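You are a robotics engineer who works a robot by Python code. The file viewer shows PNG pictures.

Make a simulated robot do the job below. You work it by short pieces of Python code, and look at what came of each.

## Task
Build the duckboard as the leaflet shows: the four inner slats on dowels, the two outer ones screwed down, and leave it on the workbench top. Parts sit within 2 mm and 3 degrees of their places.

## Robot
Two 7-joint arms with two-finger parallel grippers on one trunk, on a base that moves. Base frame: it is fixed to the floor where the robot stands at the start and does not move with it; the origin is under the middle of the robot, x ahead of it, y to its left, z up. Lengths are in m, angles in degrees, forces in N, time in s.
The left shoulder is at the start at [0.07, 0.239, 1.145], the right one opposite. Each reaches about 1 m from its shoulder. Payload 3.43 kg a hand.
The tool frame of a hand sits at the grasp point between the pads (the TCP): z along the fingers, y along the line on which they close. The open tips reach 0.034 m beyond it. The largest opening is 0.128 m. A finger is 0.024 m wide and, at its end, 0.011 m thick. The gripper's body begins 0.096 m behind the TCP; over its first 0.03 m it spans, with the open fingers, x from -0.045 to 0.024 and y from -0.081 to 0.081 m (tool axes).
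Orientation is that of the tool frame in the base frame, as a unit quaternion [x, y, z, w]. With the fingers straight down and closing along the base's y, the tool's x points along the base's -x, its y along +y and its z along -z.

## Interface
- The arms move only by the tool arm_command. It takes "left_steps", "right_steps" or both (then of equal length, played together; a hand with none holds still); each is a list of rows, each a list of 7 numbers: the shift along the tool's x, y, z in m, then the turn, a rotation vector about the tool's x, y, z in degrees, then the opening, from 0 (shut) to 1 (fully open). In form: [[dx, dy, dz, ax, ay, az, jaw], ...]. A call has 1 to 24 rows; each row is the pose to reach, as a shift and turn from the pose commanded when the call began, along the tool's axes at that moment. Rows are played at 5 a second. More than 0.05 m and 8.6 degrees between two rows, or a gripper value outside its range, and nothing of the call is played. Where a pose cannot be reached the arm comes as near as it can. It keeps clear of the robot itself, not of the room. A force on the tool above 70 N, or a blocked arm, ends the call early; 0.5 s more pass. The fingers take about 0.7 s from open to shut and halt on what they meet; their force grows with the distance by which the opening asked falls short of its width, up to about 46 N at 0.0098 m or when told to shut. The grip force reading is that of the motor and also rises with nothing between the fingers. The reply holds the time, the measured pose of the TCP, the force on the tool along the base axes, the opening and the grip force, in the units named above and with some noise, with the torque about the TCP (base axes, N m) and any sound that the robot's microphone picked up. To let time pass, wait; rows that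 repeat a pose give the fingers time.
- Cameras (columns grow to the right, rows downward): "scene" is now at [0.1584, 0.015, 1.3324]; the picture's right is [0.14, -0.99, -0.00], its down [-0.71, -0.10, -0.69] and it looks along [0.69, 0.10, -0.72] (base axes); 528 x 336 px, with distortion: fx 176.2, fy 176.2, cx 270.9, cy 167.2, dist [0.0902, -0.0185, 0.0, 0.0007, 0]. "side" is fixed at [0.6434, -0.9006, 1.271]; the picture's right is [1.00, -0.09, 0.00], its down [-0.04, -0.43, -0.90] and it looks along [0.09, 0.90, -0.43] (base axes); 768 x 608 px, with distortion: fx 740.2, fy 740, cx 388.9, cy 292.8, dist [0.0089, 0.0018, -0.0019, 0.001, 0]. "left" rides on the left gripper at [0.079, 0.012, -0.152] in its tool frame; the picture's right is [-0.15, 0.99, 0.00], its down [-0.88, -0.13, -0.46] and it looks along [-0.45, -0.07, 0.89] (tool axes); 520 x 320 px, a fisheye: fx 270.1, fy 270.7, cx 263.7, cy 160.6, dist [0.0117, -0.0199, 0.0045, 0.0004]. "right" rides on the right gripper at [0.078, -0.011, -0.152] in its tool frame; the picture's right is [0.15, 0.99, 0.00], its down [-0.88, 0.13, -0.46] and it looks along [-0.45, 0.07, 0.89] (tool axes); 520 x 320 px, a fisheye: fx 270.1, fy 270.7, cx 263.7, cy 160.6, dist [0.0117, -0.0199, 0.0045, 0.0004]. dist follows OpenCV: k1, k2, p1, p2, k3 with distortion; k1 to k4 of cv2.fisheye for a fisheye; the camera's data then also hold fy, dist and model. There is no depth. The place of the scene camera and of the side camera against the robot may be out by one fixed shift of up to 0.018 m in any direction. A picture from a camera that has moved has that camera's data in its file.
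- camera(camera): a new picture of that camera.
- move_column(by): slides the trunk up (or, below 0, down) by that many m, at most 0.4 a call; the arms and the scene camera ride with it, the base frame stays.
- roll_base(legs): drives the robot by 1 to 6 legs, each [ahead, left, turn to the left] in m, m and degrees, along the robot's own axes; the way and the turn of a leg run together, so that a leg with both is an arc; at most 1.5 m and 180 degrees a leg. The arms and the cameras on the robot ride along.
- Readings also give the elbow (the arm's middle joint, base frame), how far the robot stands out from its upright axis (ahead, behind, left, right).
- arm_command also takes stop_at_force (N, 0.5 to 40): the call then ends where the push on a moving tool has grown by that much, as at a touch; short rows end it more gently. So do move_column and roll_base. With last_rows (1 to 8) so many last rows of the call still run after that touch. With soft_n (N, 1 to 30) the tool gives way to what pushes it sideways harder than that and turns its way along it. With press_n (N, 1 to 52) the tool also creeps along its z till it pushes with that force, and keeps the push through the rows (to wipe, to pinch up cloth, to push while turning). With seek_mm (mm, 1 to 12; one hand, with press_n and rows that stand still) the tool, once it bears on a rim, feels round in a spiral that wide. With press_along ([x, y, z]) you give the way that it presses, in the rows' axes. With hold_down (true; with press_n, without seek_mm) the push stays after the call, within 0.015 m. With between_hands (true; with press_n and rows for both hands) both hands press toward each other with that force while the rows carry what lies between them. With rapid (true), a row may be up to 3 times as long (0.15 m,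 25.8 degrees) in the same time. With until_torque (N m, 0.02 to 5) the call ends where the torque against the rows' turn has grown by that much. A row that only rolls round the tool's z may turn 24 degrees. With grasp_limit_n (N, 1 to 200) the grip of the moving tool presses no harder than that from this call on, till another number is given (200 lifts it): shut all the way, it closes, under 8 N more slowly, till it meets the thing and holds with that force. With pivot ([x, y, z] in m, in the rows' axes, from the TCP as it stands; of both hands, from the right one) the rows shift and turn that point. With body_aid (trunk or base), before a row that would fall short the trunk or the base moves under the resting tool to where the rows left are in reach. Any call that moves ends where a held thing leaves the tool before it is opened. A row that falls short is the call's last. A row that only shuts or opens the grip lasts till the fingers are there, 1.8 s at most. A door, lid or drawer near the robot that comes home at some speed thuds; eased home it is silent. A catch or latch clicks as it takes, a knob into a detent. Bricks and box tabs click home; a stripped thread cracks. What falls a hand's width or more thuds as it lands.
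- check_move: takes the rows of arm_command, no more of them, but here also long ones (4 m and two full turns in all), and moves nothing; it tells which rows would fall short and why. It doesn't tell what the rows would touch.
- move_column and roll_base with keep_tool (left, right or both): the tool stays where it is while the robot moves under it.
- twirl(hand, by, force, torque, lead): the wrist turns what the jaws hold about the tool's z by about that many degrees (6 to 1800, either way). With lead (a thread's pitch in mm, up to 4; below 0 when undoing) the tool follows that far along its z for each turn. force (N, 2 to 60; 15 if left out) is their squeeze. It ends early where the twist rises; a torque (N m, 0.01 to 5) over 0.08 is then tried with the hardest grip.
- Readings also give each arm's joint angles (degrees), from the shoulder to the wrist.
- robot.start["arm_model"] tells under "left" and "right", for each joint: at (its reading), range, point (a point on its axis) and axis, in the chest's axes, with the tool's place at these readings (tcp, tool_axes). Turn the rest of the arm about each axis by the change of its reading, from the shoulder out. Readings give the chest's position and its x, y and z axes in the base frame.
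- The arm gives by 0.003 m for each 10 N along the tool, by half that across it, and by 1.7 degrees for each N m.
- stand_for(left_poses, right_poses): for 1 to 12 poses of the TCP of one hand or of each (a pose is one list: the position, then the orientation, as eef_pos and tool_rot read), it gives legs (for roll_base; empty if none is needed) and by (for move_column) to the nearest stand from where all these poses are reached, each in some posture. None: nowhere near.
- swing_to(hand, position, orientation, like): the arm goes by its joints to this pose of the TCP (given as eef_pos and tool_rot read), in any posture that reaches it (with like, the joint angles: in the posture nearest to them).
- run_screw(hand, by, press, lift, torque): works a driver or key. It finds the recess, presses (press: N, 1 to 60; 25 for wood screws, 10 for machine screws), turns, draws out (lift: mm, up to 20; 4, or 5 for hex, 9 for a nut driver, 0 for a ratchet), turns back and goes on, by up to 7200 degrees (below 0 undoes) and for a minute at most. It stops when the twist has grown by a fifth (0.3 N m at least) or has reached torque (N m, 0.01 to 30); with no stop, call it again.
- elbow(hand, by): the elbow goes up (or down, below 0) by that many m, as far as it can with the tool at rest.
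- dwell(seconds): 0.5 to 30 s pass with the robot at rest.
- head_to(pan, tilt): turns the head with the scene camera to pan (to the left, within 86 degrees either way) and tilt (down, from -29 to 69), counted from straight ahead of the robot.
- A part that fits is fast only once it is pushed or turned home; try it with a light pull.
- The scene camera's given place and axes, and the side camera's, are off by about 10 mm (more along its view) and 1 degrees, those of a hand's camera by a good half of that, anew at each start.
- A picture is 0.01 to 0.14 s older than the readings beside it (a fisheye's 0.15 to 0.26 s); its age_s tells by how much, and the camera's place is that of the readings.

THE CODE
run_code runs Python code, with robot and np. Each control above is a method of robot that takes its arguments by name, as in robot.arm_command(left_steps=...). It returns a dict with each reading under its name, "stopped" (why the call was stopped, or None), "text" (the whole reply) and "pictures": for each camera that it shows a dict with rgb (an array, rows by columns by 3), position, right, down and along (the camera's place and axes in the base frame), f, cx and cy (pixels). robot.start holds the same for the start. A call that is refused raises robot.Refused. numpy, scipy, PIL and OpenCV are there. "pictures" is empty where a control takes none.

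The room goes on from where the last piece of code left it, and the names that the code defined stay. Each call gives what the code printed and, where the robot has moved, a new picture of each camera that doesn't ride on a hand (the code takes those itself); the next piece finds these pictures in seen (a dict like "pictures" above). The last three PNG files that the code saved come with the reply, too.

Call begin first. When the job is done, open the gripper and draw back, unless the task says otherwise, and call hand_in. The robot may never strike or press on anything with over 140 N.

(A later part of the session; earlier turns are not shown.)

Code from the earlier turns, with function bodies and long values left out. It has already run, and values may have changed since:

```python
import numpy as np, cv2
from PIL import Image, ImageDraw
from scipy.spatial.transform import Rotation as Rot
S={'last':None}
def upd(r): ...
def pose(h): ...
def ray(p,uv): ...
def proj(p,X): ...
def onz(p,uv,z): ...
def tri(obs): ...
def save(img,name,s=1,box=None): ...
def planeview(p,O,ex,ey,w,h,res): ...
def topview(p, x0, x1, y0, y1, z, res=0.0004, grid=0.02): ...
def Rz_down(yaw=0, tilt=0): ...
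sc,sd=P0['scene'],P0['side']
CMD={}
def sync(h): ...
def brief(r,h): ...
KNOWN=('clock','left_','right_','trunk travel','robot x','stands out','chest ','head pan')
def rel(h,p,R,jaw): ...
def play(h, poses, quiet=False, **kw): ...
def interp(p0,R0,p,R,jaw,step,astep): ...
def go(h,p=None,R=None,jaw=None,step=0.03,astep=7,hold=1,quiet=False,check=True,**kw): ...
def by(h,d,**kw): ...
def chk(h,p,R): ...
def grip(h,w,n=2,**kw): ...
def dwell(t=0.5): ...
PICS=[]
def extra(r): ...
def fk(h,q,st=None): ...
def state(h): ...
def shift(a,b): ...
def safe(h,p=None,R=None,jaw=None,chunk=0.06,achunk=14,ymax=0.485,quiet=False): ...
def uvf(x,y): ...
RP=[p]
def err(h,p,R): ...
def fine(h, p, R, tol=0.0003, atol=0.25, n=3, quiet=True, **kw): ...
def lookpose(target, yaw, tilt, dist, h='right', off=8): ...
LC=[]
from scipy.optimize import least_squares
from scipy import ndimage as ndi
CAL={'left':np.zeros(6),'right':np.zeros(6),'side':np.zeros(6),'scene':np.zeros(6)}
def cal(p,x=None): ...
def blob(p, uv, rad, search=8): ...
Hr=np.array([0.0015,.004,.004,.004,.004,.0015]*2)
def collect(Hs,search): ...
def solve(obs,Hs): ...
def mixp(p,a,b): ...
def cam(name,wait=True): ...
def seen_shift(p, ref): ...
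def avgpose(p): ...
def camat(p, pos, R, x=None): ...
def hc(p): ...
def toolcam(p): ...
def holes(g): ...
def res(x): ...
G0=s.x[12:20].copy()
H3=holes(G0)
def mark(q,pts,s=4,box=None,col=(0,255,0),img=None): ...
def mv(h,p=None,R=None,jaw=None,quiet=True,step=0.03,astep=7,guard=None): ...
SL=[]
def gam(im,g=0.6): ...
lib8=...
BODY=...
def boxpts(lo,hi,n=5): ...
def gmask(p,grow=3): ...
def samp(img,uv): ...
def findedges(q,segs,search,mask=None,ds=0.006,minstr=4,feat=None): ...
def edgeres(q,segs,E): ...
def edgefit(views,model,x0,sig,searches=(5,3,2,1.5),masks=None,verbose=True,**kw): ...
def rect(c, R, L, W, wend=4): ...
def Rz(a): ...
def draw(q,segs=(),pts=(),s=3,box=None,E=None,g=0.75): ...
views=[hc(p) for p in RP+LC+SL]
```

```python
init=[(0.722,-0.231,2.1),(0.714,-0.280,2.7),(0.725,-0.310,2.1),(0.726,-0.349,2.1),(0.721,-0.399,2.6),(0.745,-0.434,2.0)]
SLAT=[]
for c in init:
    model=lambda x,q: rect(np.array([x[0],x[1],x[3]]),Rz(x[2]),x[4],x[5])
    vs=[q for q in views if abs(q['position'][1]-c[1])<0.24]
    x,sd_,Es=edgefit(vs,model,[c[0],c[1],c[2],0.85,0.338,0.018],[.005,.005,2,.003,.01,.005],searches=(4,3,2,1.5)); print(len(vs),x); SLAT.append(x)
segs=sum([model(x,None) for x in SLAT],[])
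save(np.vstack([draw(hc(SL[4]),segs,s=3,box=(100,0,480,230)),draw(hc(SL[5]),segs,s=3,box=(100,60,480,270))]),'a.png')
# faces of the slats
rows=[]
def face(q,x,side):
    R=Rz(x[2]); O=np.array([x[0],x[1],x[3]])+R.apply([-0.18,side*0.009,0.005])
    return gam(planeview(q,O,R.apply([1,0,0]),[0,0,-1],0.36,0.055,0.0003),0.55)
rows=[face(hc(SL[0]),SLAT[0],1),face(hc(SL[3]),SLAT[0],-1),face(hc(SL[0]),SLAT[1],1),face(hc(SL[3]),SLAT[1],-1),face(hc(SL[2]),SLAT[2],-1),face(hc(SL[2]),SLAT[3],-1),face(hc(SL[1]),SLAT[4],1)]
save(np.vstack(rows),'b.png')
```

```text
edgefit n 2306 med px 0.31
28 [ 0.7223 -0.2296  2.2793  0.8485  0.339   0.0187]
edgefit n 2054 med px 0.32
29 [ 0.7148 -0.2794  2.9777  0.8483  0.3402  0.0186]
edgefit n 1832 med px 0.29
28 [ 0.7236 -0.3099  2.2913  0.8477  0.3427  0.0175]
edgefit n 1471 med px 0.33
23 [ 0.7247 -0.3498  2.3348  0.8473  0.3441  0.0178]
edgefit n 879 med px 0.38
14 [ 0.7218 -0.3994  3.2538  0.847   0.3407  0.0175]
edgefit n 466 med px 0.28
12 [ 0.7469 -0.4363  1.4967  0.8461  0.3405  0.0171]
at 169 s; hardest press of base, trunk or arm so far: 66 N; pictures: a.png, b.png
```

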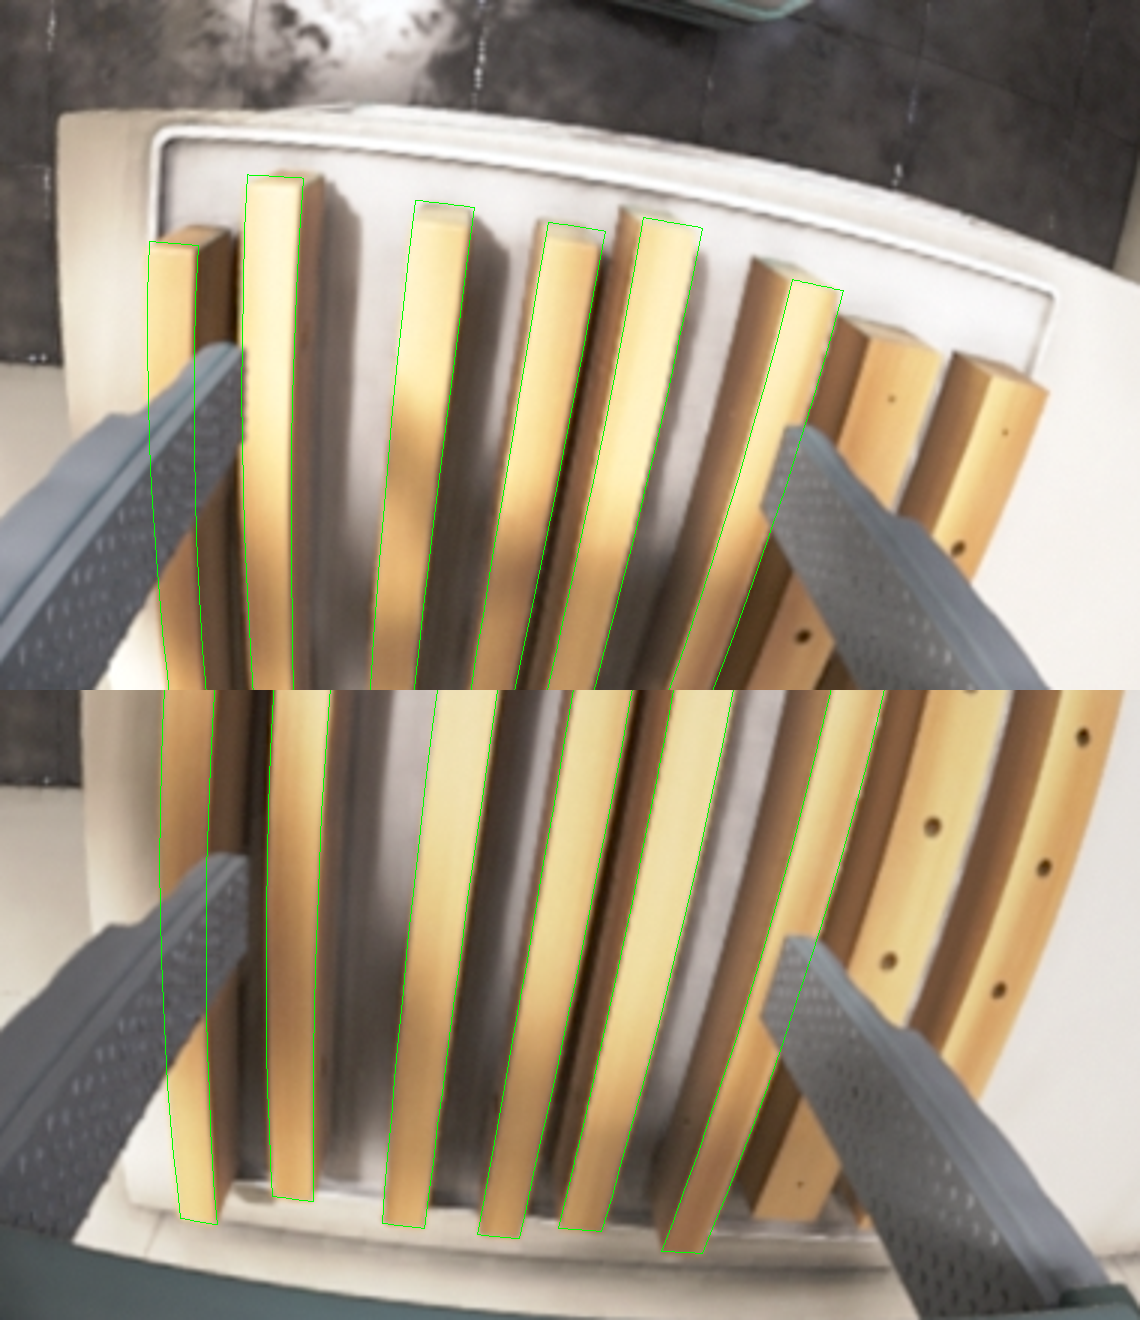

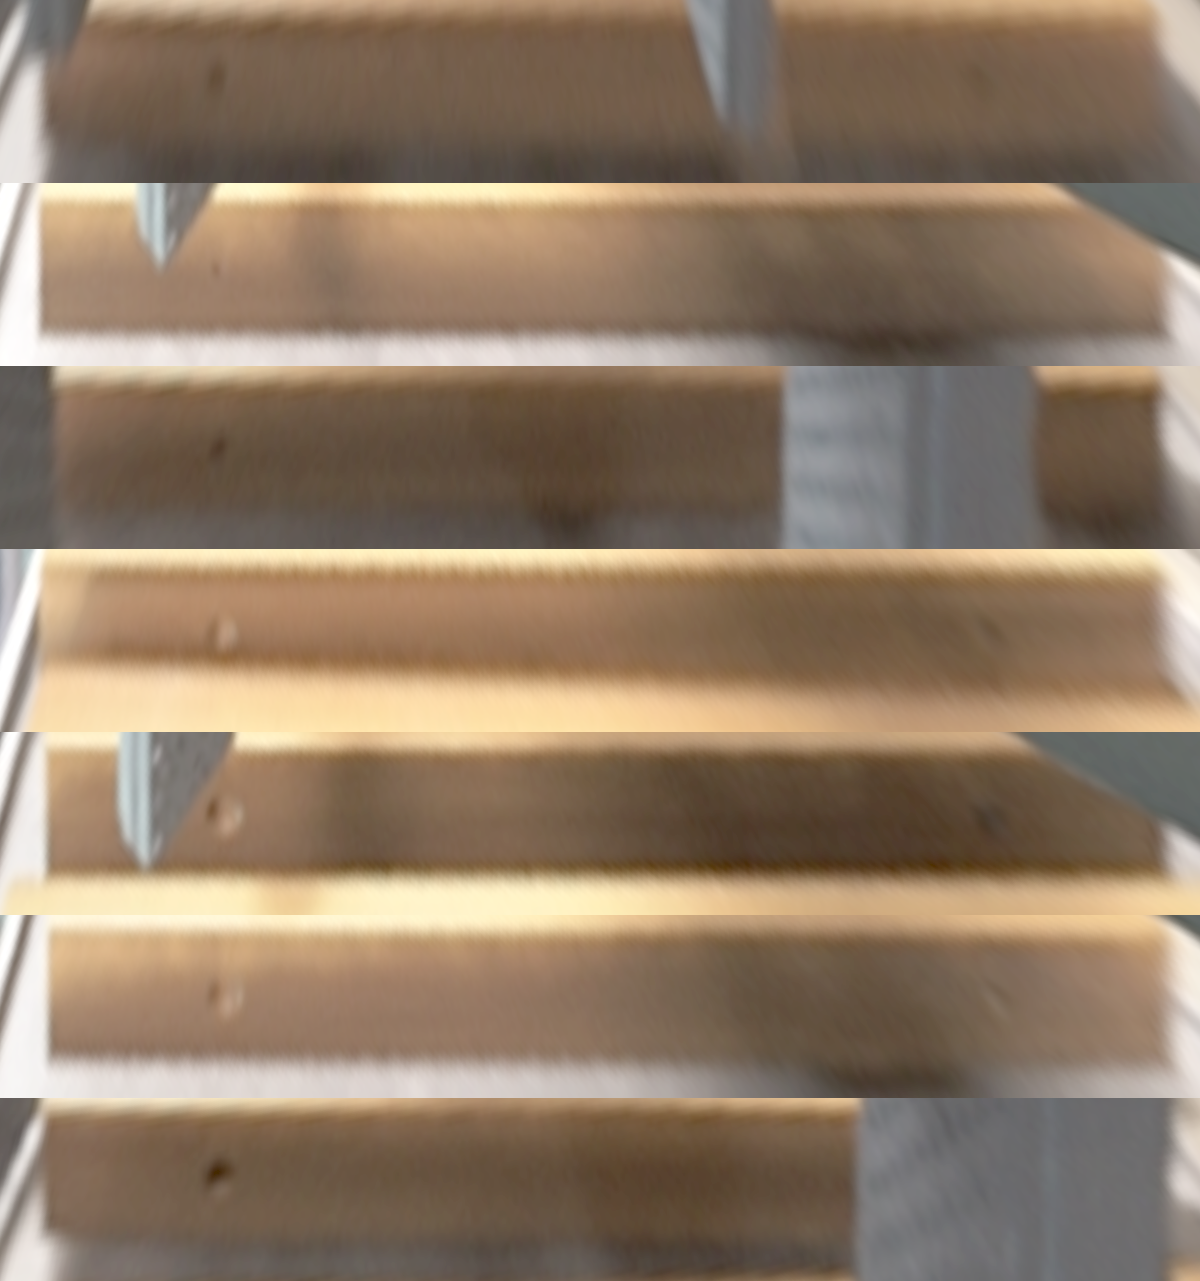

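```python
mv('right',[0.58,-0.42,1.03],Rz_down(0,0))
mv('left',[0.58,0.07,1.08],Rz_down(0,0)); W1=cam('left')
mv('left',[0.66,0.07,1.08],Rz_down(0,35)); W2=cam('left')
mv('left',[0.64,0.0,1.16],Rz_down(0,35)); W3=cam('left')
save(topview(hc(W1),0.44,0.94,-0.2,0.45,0.806,0.0005),'a.png')
save(np.vstack([W2['rgb'],W3['rgb']]),'b.png',2)
```

```text
at 176 s; hardest press of base, trunk or arm so far: 66 N; pictures: scene, side, a.png, b.png
```

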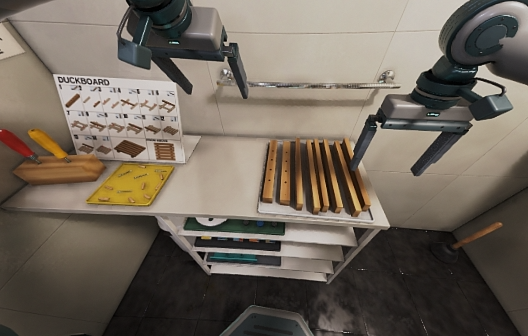

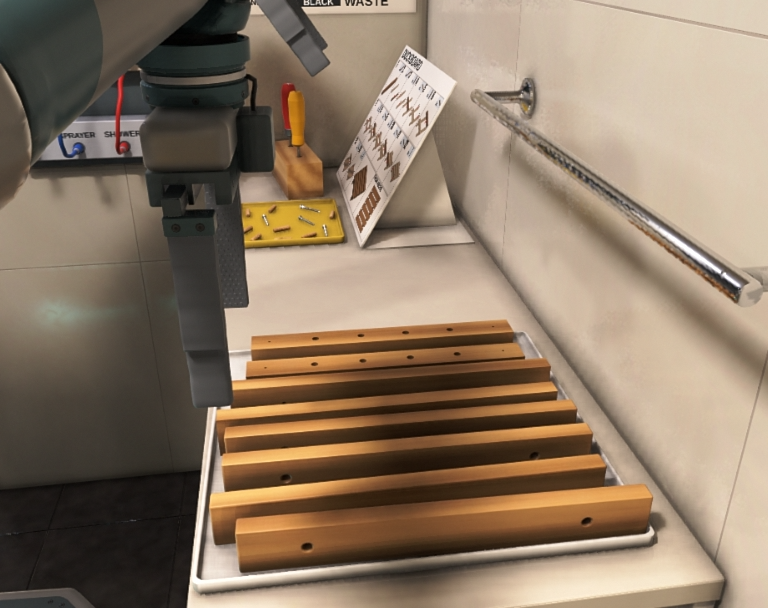

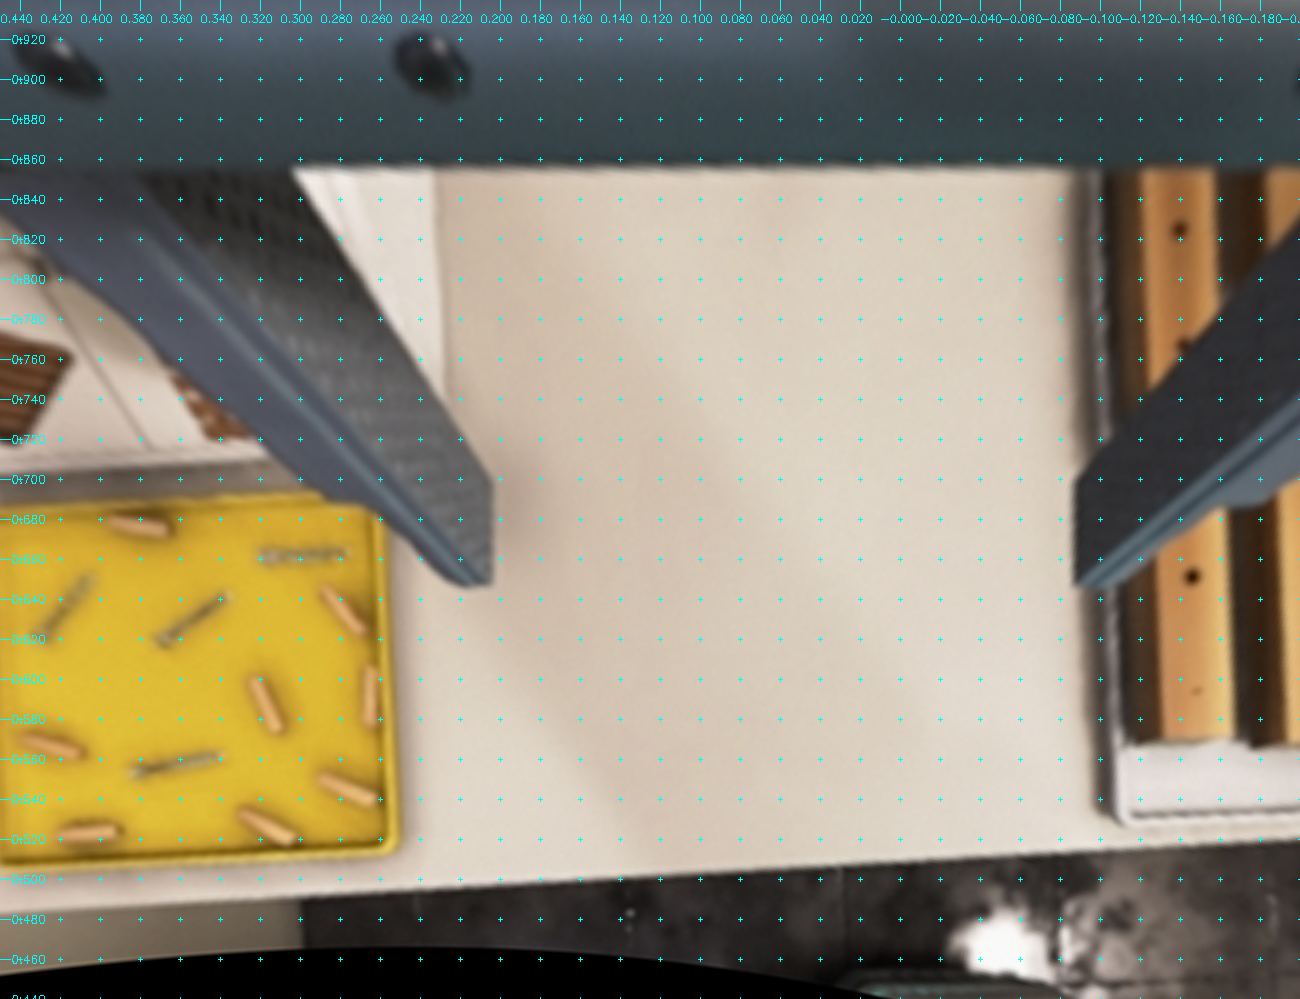

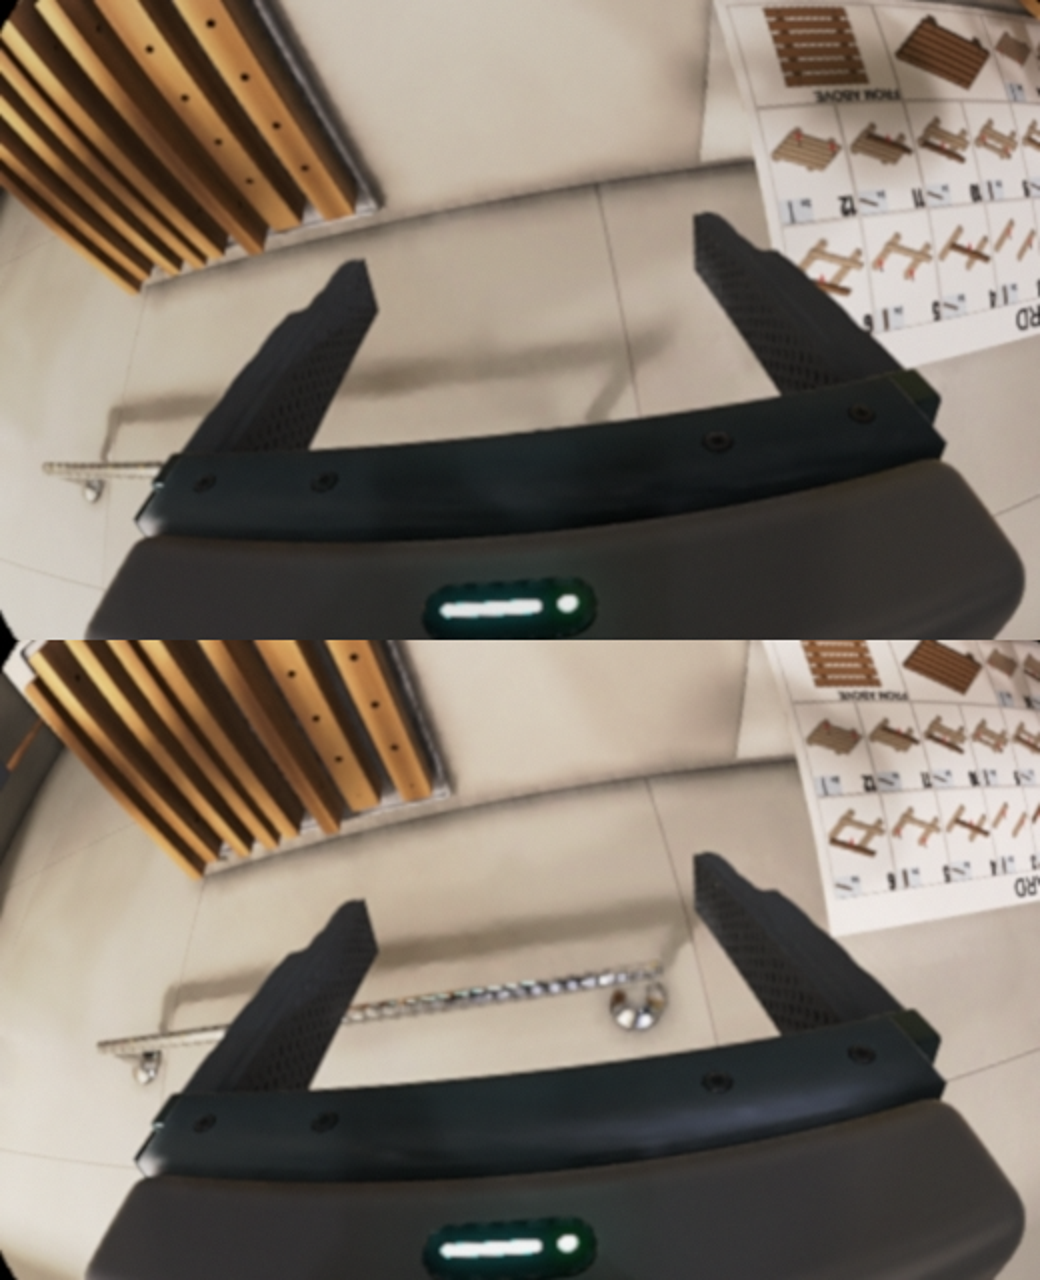

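```python
print('rail end L',tri([(hc(W3),(664/2,(968-640)/2)),(sd,(475,96))]))
print('rail end R',tri([(hc(W3),(100/2,(1047-640)/2)),(sd,(748,293))]))
print('wall',onz(hc(W2),[(597/2,181/2),(420/2,213/2)],0.806))
mv('left',[0.58,0.05,1.06],Rz_down(0,0))
r=upd(robot.roll_base(legs=[[0.045,0.03,0],[0,0,22]],stop_at_force=10)); extra(r); print(r['stopped'])
sync('left'); sync('right'); state('left'); state('right'); print(pose('left')[0],pose('right')[0],r['stands out'])
for h,P,R in [('right',[0.754,0.069,0.85],Rz_down(-87)),('right',[0.754,0.16,0.88],Rz_down(0)),('right',[0.525,0.055,0.85],Rz_down(-87)),('right',[0.70,-0.436,0.86],Rz_down(2))]:
    print(h,P,chk(h,P,R))
```

```text
rail end L (array([0.8518, 0.0828, 1.0789]), [0.0008524824291234313, 0.0008524824291234693])
rail end R (array([ 0.8961, -0.5202,  1.0748]), [0.0014795444611635947, 0.0014795444611639822])
wall [[ 0.9172  0.1329  0.806 ]
 [ 0.9264 -0.0523  0.806 ]]
None
left elbow [0.2699, 0.4809, 1.2167] q [106.6, 49.0, -81.7, 118.9, 109.8, -102.5, 73.1] chest [0.1386, -0.1542, 1.1229] base [0.1345, -0.1576, 21.5]
right elbow [0.6801, -0.5191, 1.1828] q [100.3, 48.4, -78.4, 120.9, -74.1, 102.7, -105.4] chest [0.1386, -0.1542, 1.1229] base [0.1345, -0.1576, 21.5]
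[0.5042 0.2464 1.0603] [ 0.6784 -0.189   1.0292] [0.54, 0.299, 0.615, 0.613]
right [0.754, 0.069, 0.85] every row is in reach
right [0.754, 0.16, 0.88] every row is in reach
right [0.525, 0.055, 0.85] every row is in reach
right [0.7, -0.436, 0.86] every row is in reach
at 183 s; hardest press of base, trunk or arm so far: 66 N; pictures: scene, side
```

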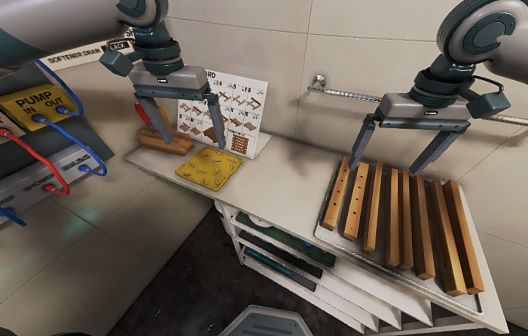

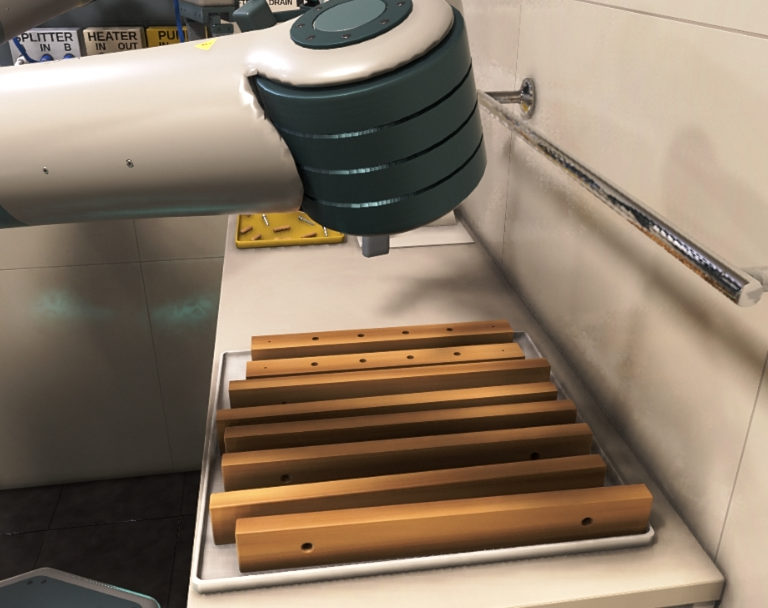

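```python
mv('right',[0.72,0.0,0.97],Rz_down(0,0)); A1=cam('right')
mv('right',[0.73,0.10,0.93],Rz_down(0,0)); A2=cam('right')
save(np.vstack([topview(hc(A1),0.66,0.84,-0.14,0.28,0.812,0.0003,0.02),topview(hc(A2),0.66,0.84,-0.14,0.28,0.807,0.0003,0.02)]),'a.png')
mv('right',[0.66,0.05,0.86],Rz_down(0,0),jaw=0.1)
save(cam('right'),'b.png',2)
r=by('right',[0,0,-0.03],step=0.002,stop_at_force=3,check=False); print(r['text'])
r=dwell(0.5); print(r['right_eef_pos'],r['right_mean force'])
by('right',[0,0,0.05])
```

```text
>> stopped in row 16 (right hand): the force on the tool changed by as much as was asked; the commanded pose now lies on the row's line, as far along as the tool got
right t=193.3 pos [0.6611 0.0488 0.8344] F [0.1, -0.7, -0.4] T [0.0, 0.01, 0.02] w 0.0128 g 0.0 stopped: stopped in row 16 (right hand): the force on the tool changed by as much as was asked; the commanded pose now lies on the row's line, as far along as the tool got
clock: 193.3
left_eef_pos: [0.5052, 0.2472, 1.0606]
left_tool_rot: [-0.19, 0.982, -0.002, 0.0]
left_wrist_force: [-0.1, -0.2, 0.2]
left_wrist_torque: [0.01, 0.03, 0.02]
left_width: 0.1283
left_gripper_force: 0.1
left_joint angles: [106.6, 49.0, -81.7, 119.0, 109.8, -102.4, 73.2]
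left_elbow: [0.2732, 0.4794, 1.213]
right_eef_pos: [0.6611, 0.0488, 0.8344]
right_tool_rot: [0.002, 1.0, 0.0, 0.0]
right_wrist_force: [0.1, -0.7, -0.4]
right_wrist_torque: [0.0, 0.01, 0.02]
right_width: 0.0128
right_gripper_force: 0.0
right_joint angles: [85.5, 17.0, -91.9, 100.1, -95.0, 87.5, -74.9]
right_elbow: [0.7131, -0.2866, 1.0883]
right joints allow a turn about the tool's z of: [250.0, -90.0]
trunk travel left (down, up): [-0.604, 0.336]
robot x, y, heading: [0.1345, -0.1576, 21.5]
stands out: [0.612, 0.299, 0.616, 0.392]
chest position: [0.1394, -0.1552, 1.1234]
chest axes: [[0.9294, 0.3691, -0.0043], [-0.3691, 0.9294, -0.001], [0.0036, 0.0025, 1.0]]
head pan, tilt: [8.0, 46.1]
hardest press of base, trunk or arm so far: 66 N
stops so far: 1
stopped in row 16 (right hand): the force on the tool changed by as much as was asked; the commanded pose now lies on the row's line, as far along as the tool got
[0.6611, 0.0488, 0.8344] [-0.14, -0.1, -0.14]
right t=194.8 pos [0.6608 0.0491 0.8838] F [-0.9, 0.1, -0.7] T [-0.01, -0.05, 0.0] w 0.0128 g 0.0 stopped: None
at 195 s; hardest press of base, trunk or arm so far: 66 N; pictures: scene, side, a.png, b.png
```

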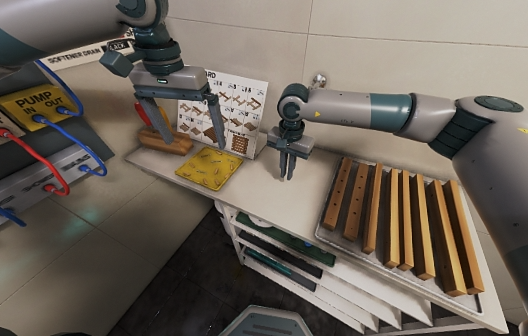

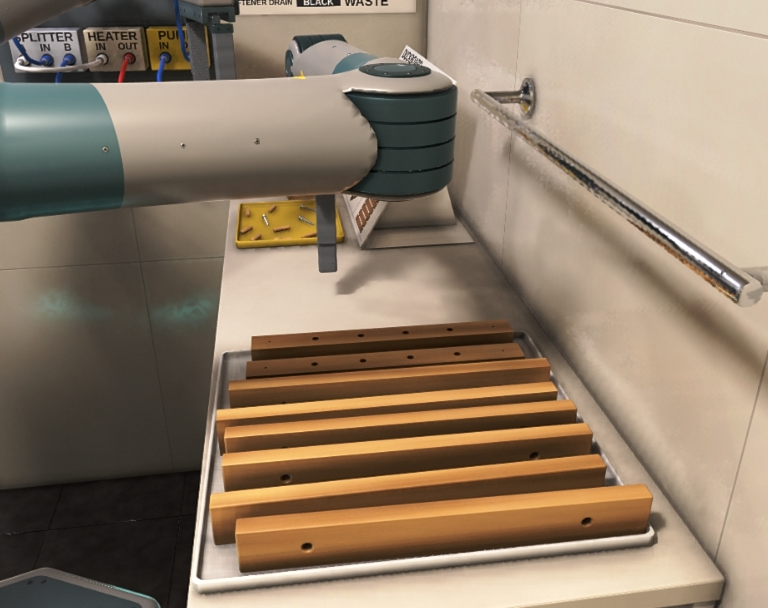

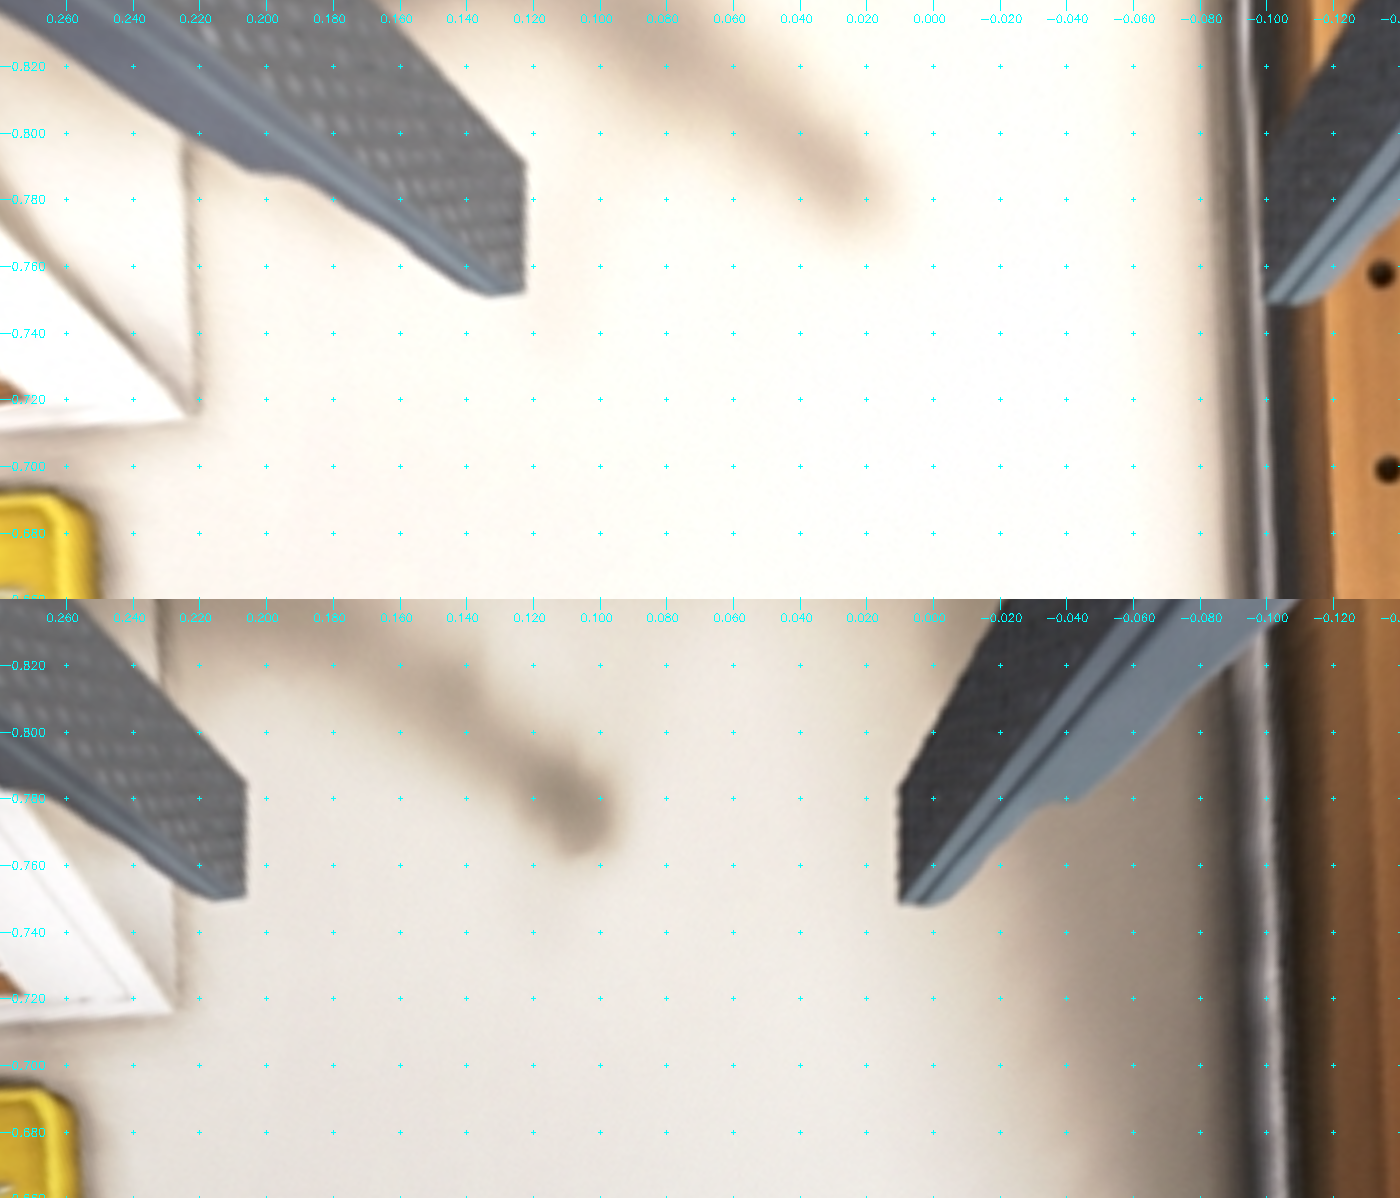

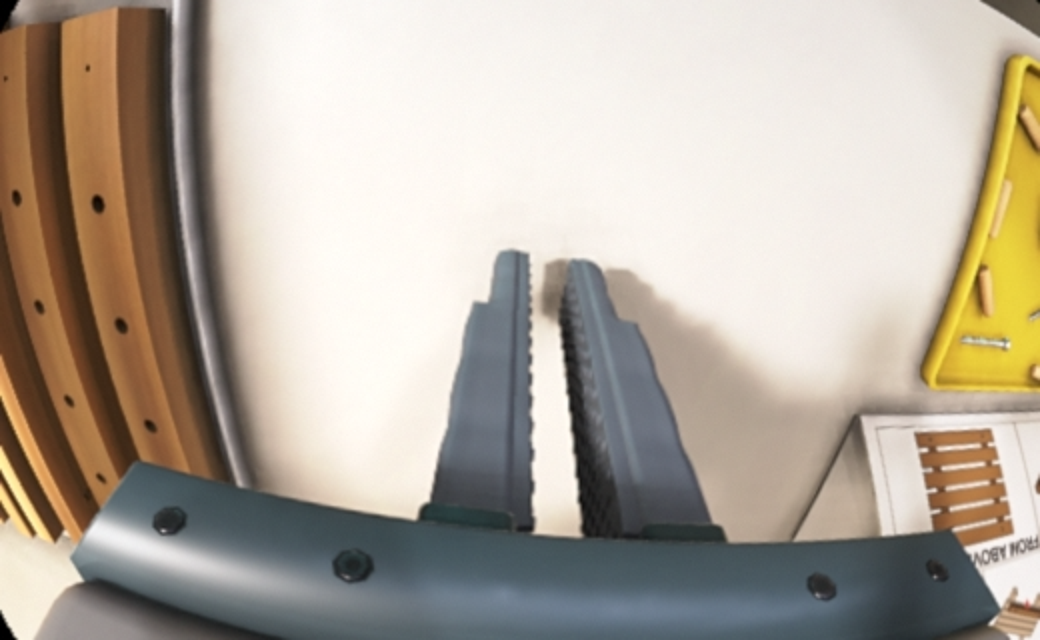

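```python
def touch(h,d,f=3,step=0.002,**kw):
    r=go(h,CMD[h][0]+np.array(d,float),step=step,stop_at_force=f,check=False,hold=0,quiet=True,**kw)
    return r
def extra(r):
    L=[l for l in r['text'].split('\n') if not l.startswith(KNOWN) and not l.startswith(('stops so far','left joints allow','right joints allow')) and l.strip()!='hardest press of base, trunk or arm so far: 66 N']
    L=[l.replace('the force on the tool changed by as much as was asked; the commanded pose now lies on the row\'s line, as far along as the tool got','force') for l in L]
    if L: print('  >>',' | '.join(L))
mv('right',[0.722,-0.125,0.90],Rz_down(2.2,0),jaw=0.05)
mv('right',[0.722,-0.125,0.88])
r=touch('right',[0,0,-0.02]); r=dwell(0.5); print(r['right_eef_pos'],r['right_mean force'])
r=by('right',[0,0,-0.002],check=False,hold=3); print(r['right_mean force'])
by('right',[0,0,0.03])
mv('right',[0.66,0.0,0.90]); mv('right',[0.66,0.0,0.845])
r=touch('right',[0,0,-0.02]); r=dwell(0.5); print(r['right_eef_pos'],r['right_mean force'])
r=by('right',[0,0,-0.002],check=False,hold=3); print(r['right_mean force'])
by('right',[0,0,0.08])
views=[hc(p) for p in [A1,A2,PICS[-1]]+LC+RP]
for b,c in enumerate([[0.7221,-0.1251,2.2142]]):
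    def model(x,q):
        R=Rz(c[2]); o=np.array([c[0],c[1],x[0]])
        return [(o+R.apply([-0.15,0.016,0]),o+R.apply([0.15,0.016,0]))] if q['position'][1]>-0.08 else [None]
save(gam(planeview(hc(PICS[-1]),np.array([0.7221,-0.1251,0.845])+Rz(2.2).apply([-0.18,0.016,0]),Rz(2.2).apply([1,0,0]),[0,0,-1],0.36,0.06,0.00025)),'a.png')
```

```text
>> stopped in row 6 (right hand): force
[0.7227, -0.125, 0.8721] [-0.02, 0.07, 0.01]
right t=200.6 pos [ 0.7226 -0.1249  0.872 ] F [0.2, -1.0, 4.2] T [0.04, -0.01, -0.02] w 0.0056 g 0.0 stopped: None
[0.25, -0.89, 3.67]
right t=201.5 pos [ 0.7207 -0.1243  0.8999] F [-0.1, 0.7, 0.3] T [0.03, -0.03, 0.03] w 0.0056 g 0.1 stopped: None
  >> stopped in row 8 (right hand): force
[0.6615, 0.0009, 0.8335] [0.14, -0.12, 0.23]
right t=207.7 pos [0.6615 0.001  0.8334] F [0.0, -2.1, 4.5] T [0.03, -0.09, 0.0] w 0.0055 g 0.1 stopped: None
[0.42, -1.44, 3.86]
right t=208.8 pos [ 0.6598 -0.0001  0.911 ] F [-0.2, -1.2, 0.1] T [0.01, 0.01, 0.01] w 0.0056 g 0.0 stopped: None
at 209 s; hardest press of base, trunk or arm so far: 66 N; pictures: scene, side, a.png
```

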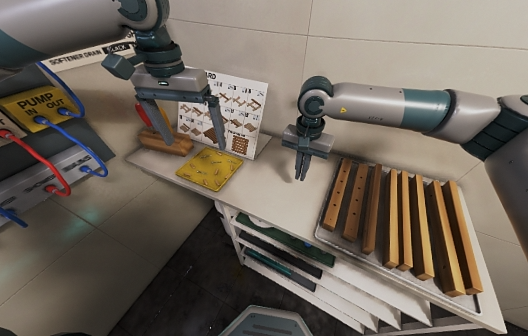

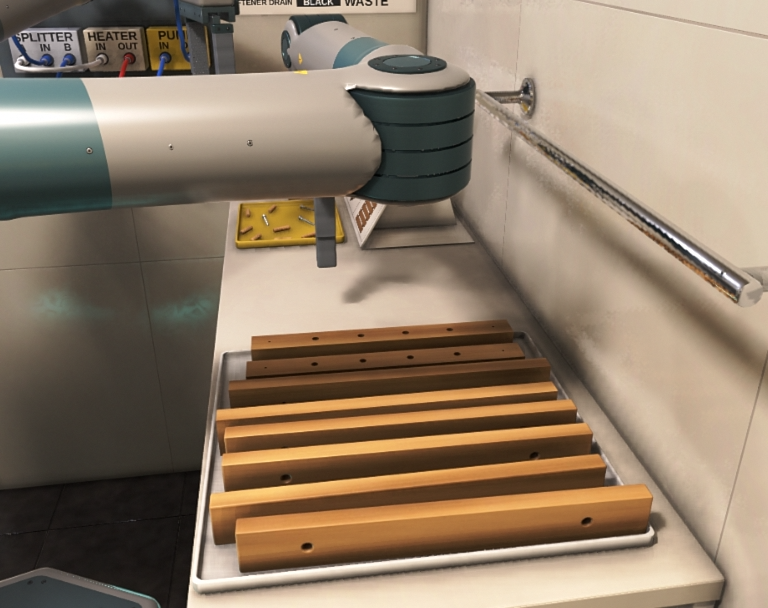

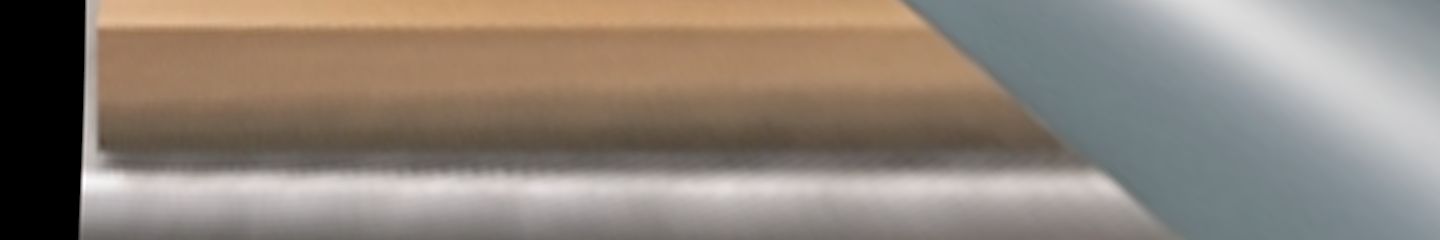

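```python
mv('right',[0.66,-0.15,0.98],Rz_down(0,0),jaw=1)
mv('right',[0.66,-0.40,0.98],Rz_down(10,0))
HV=[]
for P,yaw,tilt in [([0.72,-0.47,0.93],70,25),([0.68,-0.47,0.92],55,30),([0.745,-0.48,0.90],85,35)]:
    c=chk('right',P,Rz_down(yaw,tilt))
    if 'every' not in c: print(c); continue
    mv('right',P,Rz_down(yaw,tilt),guard=True); state('right'); HV.append(cam('right'))
save(np.vstack([p['rgb'] for p in HV]),'a.png',1.5)
```

```text
right [ 0.6576 -0.4036  0.9777] err [0.0024 0.0036 0.0023] [-0.2383  0.0942 -0.0983]
right elbow [0.5267, -0.7066, 1.1373] q [95.0, 81.8, -77.9, 132.1, -78.2, 101.7, -116.8] chest [0.1385, -0.1575, 1.124] base [0.1345, -0.1576, 21.5]
right hand would fall short: row 4, 5 (row 4: joint 7 at its end (1 is at the shoulder); short by 0.018 m and 11.0 degrees; another posture of the arm reaches the last pose; with body_aid the robot looks for a place from which the rows are in reach)
right hand would fall short: row 4 (row 4: joint 7 at its end (1 is at the shoulder); short by 0.02 m and 12.0 degrees; another posture of the arm reaches the last pose; with body_aid the robot looks for a place from which the rows are in reach)
right hand would fall short: row 4, 5, 6 (row 4: joint 7 at its end (1 is at the shoulder); short by 0.025 m and 15.0 degrees; another posture of the arm reaches the last pose; with body_aid the robot looks for a place from which the rows are in reach)
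Traceback (most recent call last):
  File "code30", line 9, in <module>
    save(np.vstack([p['rgb'] for p in HV]),'a.png',1.5)
         ~~~~~~~~~^^^^^^^^^^^^^^^^^^^^^^^^
ValueError: need at least one array to concatenate
at 214 s; hardest press of base, trunk or arm so far: 66 N; pictures: scene, side
```

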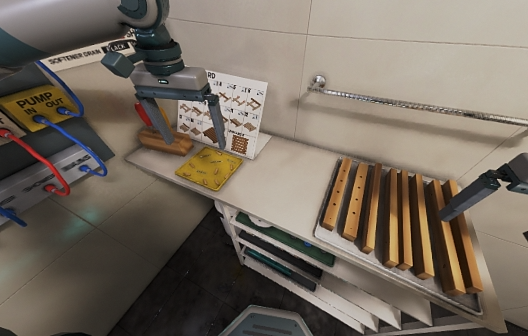

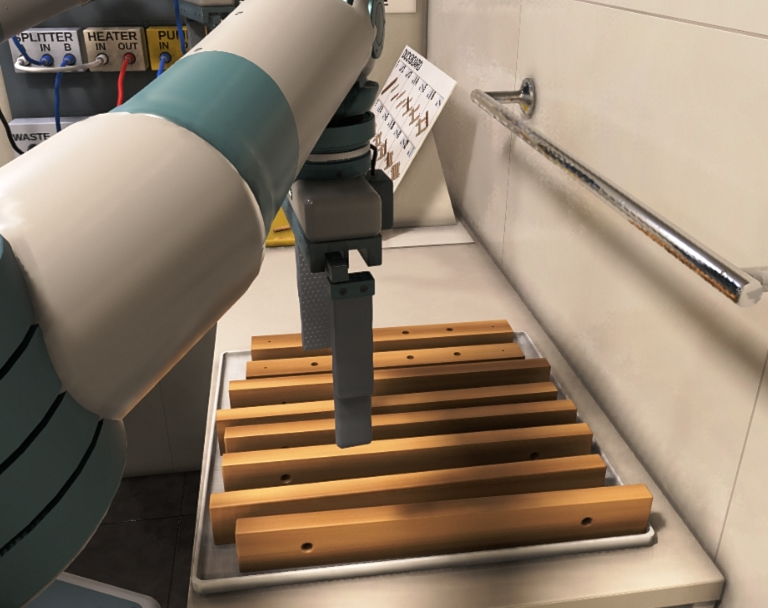

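```python
mv('right',[0.68,-0.20,0.98],Rz_down(2,0))
sdp=dict(sd); sdp['name']='side'
q=cal(sdp,np.zeros(6))
hs=np.array([(269,341),(315.5,338.3),(360.5,335),(405,332),(449,329),(492,326),(265.5,367),(314,363.6),(362,360.3),(409.5,357),(456.5,353.6),(502,350.3)])
ob=[]
for i,uv in enumerate(hs):
    b=blob(q,uv,3 if Hr[i]>0.003 else 1.2,3); ob.append(b[0])
ob=np.array(ob)
crn=[(0,-1,-1,(229,385.5)),(0,1,-1,(550,364.5)),(5,-1,-1,(236,535.5)),(5,1,-1,(652,500.5)),(5,-1,1,(237.5,518.5)),(5,1,1,(643,484.5))]
def cpt(k,sx,sy): x=SLAT[k]; return np.array([x[0],x[1],0.848])+Rz(x[2]).apply([sx*0.1695,sy*0.009,0])
f=lambda x: np.r_[(proj(cal(sdp,x),H3)-ob).ravel(),(proj(cal(sdp,x),[cpt(*c[:3]) for c in crn])-np.array([c[3] for c in crn])).ravel()*0.3,x/0.02*0.3]
s=least_squares(f,np.zeros(6),x_scale=0.001); print(s.x,s.fun.round(1)); CAL['side']=s.x
q=cal(sdp)
x=SLAT[5]; R=Rz(x[2]); O=np.array([x[0],x[1],0.86])+R.apply([-0.18,-0.009,0])
im=planeview(q,O,R.apply([1,0,0]),[0,0,-1],0.36,0.07,0.00025)
x=SLAT[3]; R=Rz(x[2]); O=np.array([x[0],x[1],0.86])+R.apply([-0.18,-0.009,0])
im2=planeview(q,O,R.apply([1,0,0]),[0,0,-1],0.36,0.07,0.00025)
save(gam(np.vstack([im,im2])),'a.png')
for I,row in((im,130),(im2,120)):
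    g=I[row-20:row].astype(float).mean(0); gr=np.linalg.norm(ndi.gaussian_filter1d(g,2,axis=0,order=1),axis=1)
    print('ends',gr[:100].argmax(),1340+gr[1340:].argmax())
    for u in (262,1178):
        print(blob({'rgb':I},(u,132),16,20))
```

```text
[ 0.0087 -0.0025  0.0108 -0.0053  0.0039  0.0006] [ 0.1 -0.2  0.2 -0.2  0.1 -0.   0.  -0.1 -0.  -0.  -0.1 -0.1  0.1 -0.2  0.1  0.  -0.   0.  -0.1  0.1 -0.2  0.2 -0.2  0.2 -0.1  1.5 -0.1  0.6 -0.2 -0.   0.4
 -0.6 -0.3  0.1  0.2 -0.2  0.1 -0.   0.2 -0.1  0.1  0. ]
ends 43 1435
(array([257.4646, 116.5566]), np.float64(0.36378426235066974), np.float64(0.12030514596490001))
(array([1176.1691,  116.286 ]), np.float64(0.33263969034028495), np.float64(0.12116866937162044))
ends 54 1436
(array([268.1967, 118.1583]), np.float64(0.15737446973432326), np.float64(0.11158395114666328))
(array([1186.9018,  118.6632]), np.float64(0.17887310857407804), np.float64(0.14731014875424525))
at 216 s; hardest press of base, trunk or arm so far: 66 N; pictures: scene, side, a.png
```

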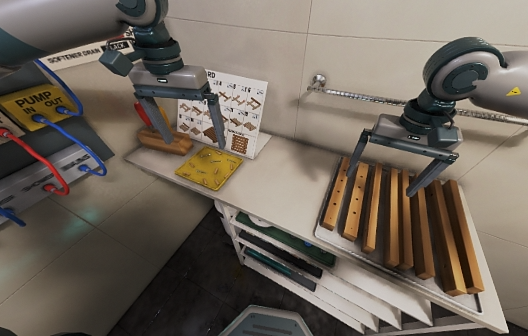

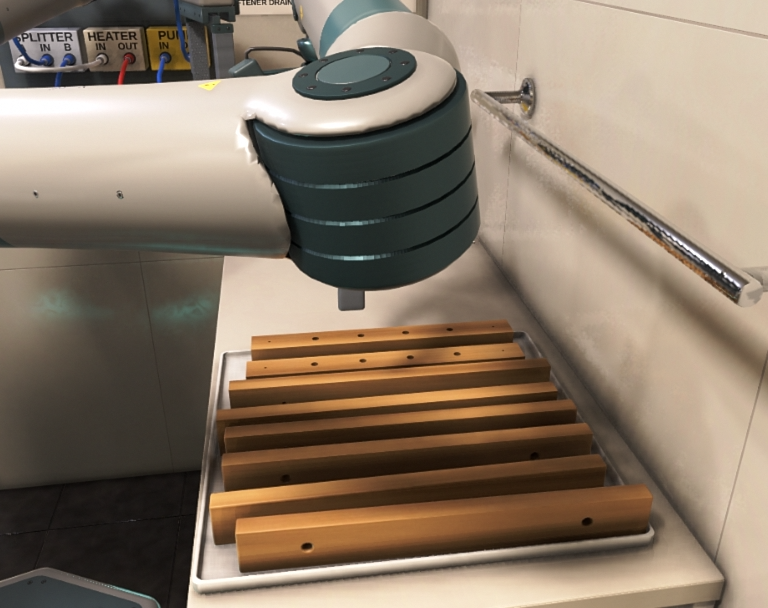

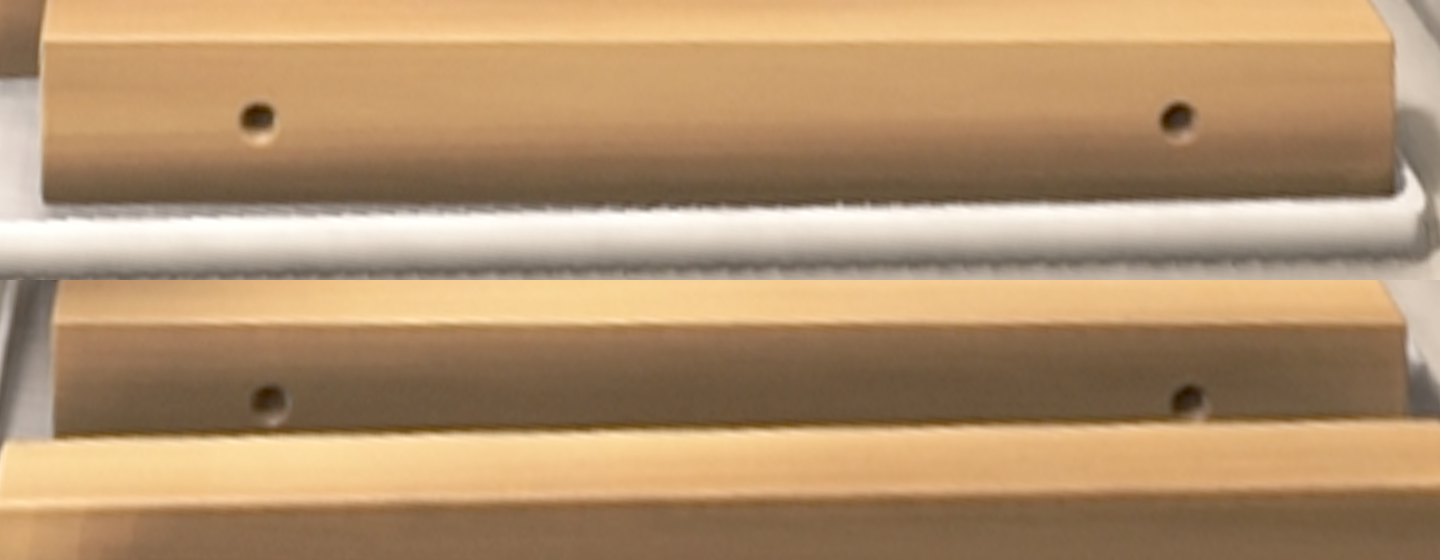

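```python
SPAN=0.2298; PITCH=0.0536; BL,BW=0.308,0.032; SLL,SLW,SLT=0.338,0.040,0.018; ZB=0.800
def jw(w): return min(1,max(0,(w+0.0006)/0.128))
def fitholes(q,guess,idx,z,verbose=True,search=6):
    # batten pose (x,y,yaw) from its holes seen in one picture
    pts=[];ii=[]
    m=gmask(q,4)
    for i in idx:
        X=np.array([guess[0],guess[1],z])+Rz(guess[2]).apply([(i-2.5)*PITCH,0,0]); uv=proj(q,X)[0]
        u,v=uv.round().astype(int)
        if not(4<u<515 and 4<v<315) or m[v,u]: continue
        rr=(0.0042 if 0<i<5 else 0.0015)/np.linalg.norm(X-q['position'])*270
        b=blob(q,uv,rr,search)
        if b and b[1]>(0.05 if 0<i<5 else 0.018) and b[2]<0.1: pts.append(onz(q,b[0],z)[0]); ii.append(i)
    pts=np.array(pts); s=(np.array(ii)-2.5)*PITCH
    A=np.c_[np.ones(len(s)),s]; co=np.linalg.lstsq(A,pts[:,:2],rcond=None)[0]
    sc_=np.linalg.norm(co[1]); d=co[1]/sc_; c=pts[:,:2].mean(0)-d*s.mean()
    out=np.array([c[0],c[1],np.degrees(np.arctan2(d[1],d[0]))])
    if verbose: print('holes',ii,'pose',out,'scale %.4f'%sc_,'res mm',(np.abs(A@co-pts[:,:2]).max()*1000).round(2))
    return out
B1=np.array([0.7221,-0.1251,2.21]); B2=np.array([0.7205,-0.1827,2.23])
mv('right',[B1[0],B1[1],0.895],Rz_down(B1[2]),jaw=jw(0.048))
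p=cam('right'); q=hc(p); print(q['P']); fitholes(q,B1,range(6),0.838); fitholes(q,B2,range(6),0.838)
save(p,'a.png',2)
r=touch('right',[0,0,-0.044],f=4,step=0.005); brief(r,'right')
```

```text
[ 0.7233 -0.1259  0.8941]
holes [1, 2, 3, 4, 5] pose [ 0.7224 -0.125   2.1031] scale 1.0010 res mm 0.1
holes [1, 2] pose [ 0.7206 -0.1828  2.0644] scale 1.0002 res mm 0.0
right t=221.3 pos [ 0.7221 -0.1249  0.8526] F [0.0, -0.1, 0.2] T [0.03, -0.03, 0.03] w 0.049 g 0.0 stopped: None
at 221 s; hardest press of base, trunk or arm so far: 66 N; pictures: scene, side, a.png
```

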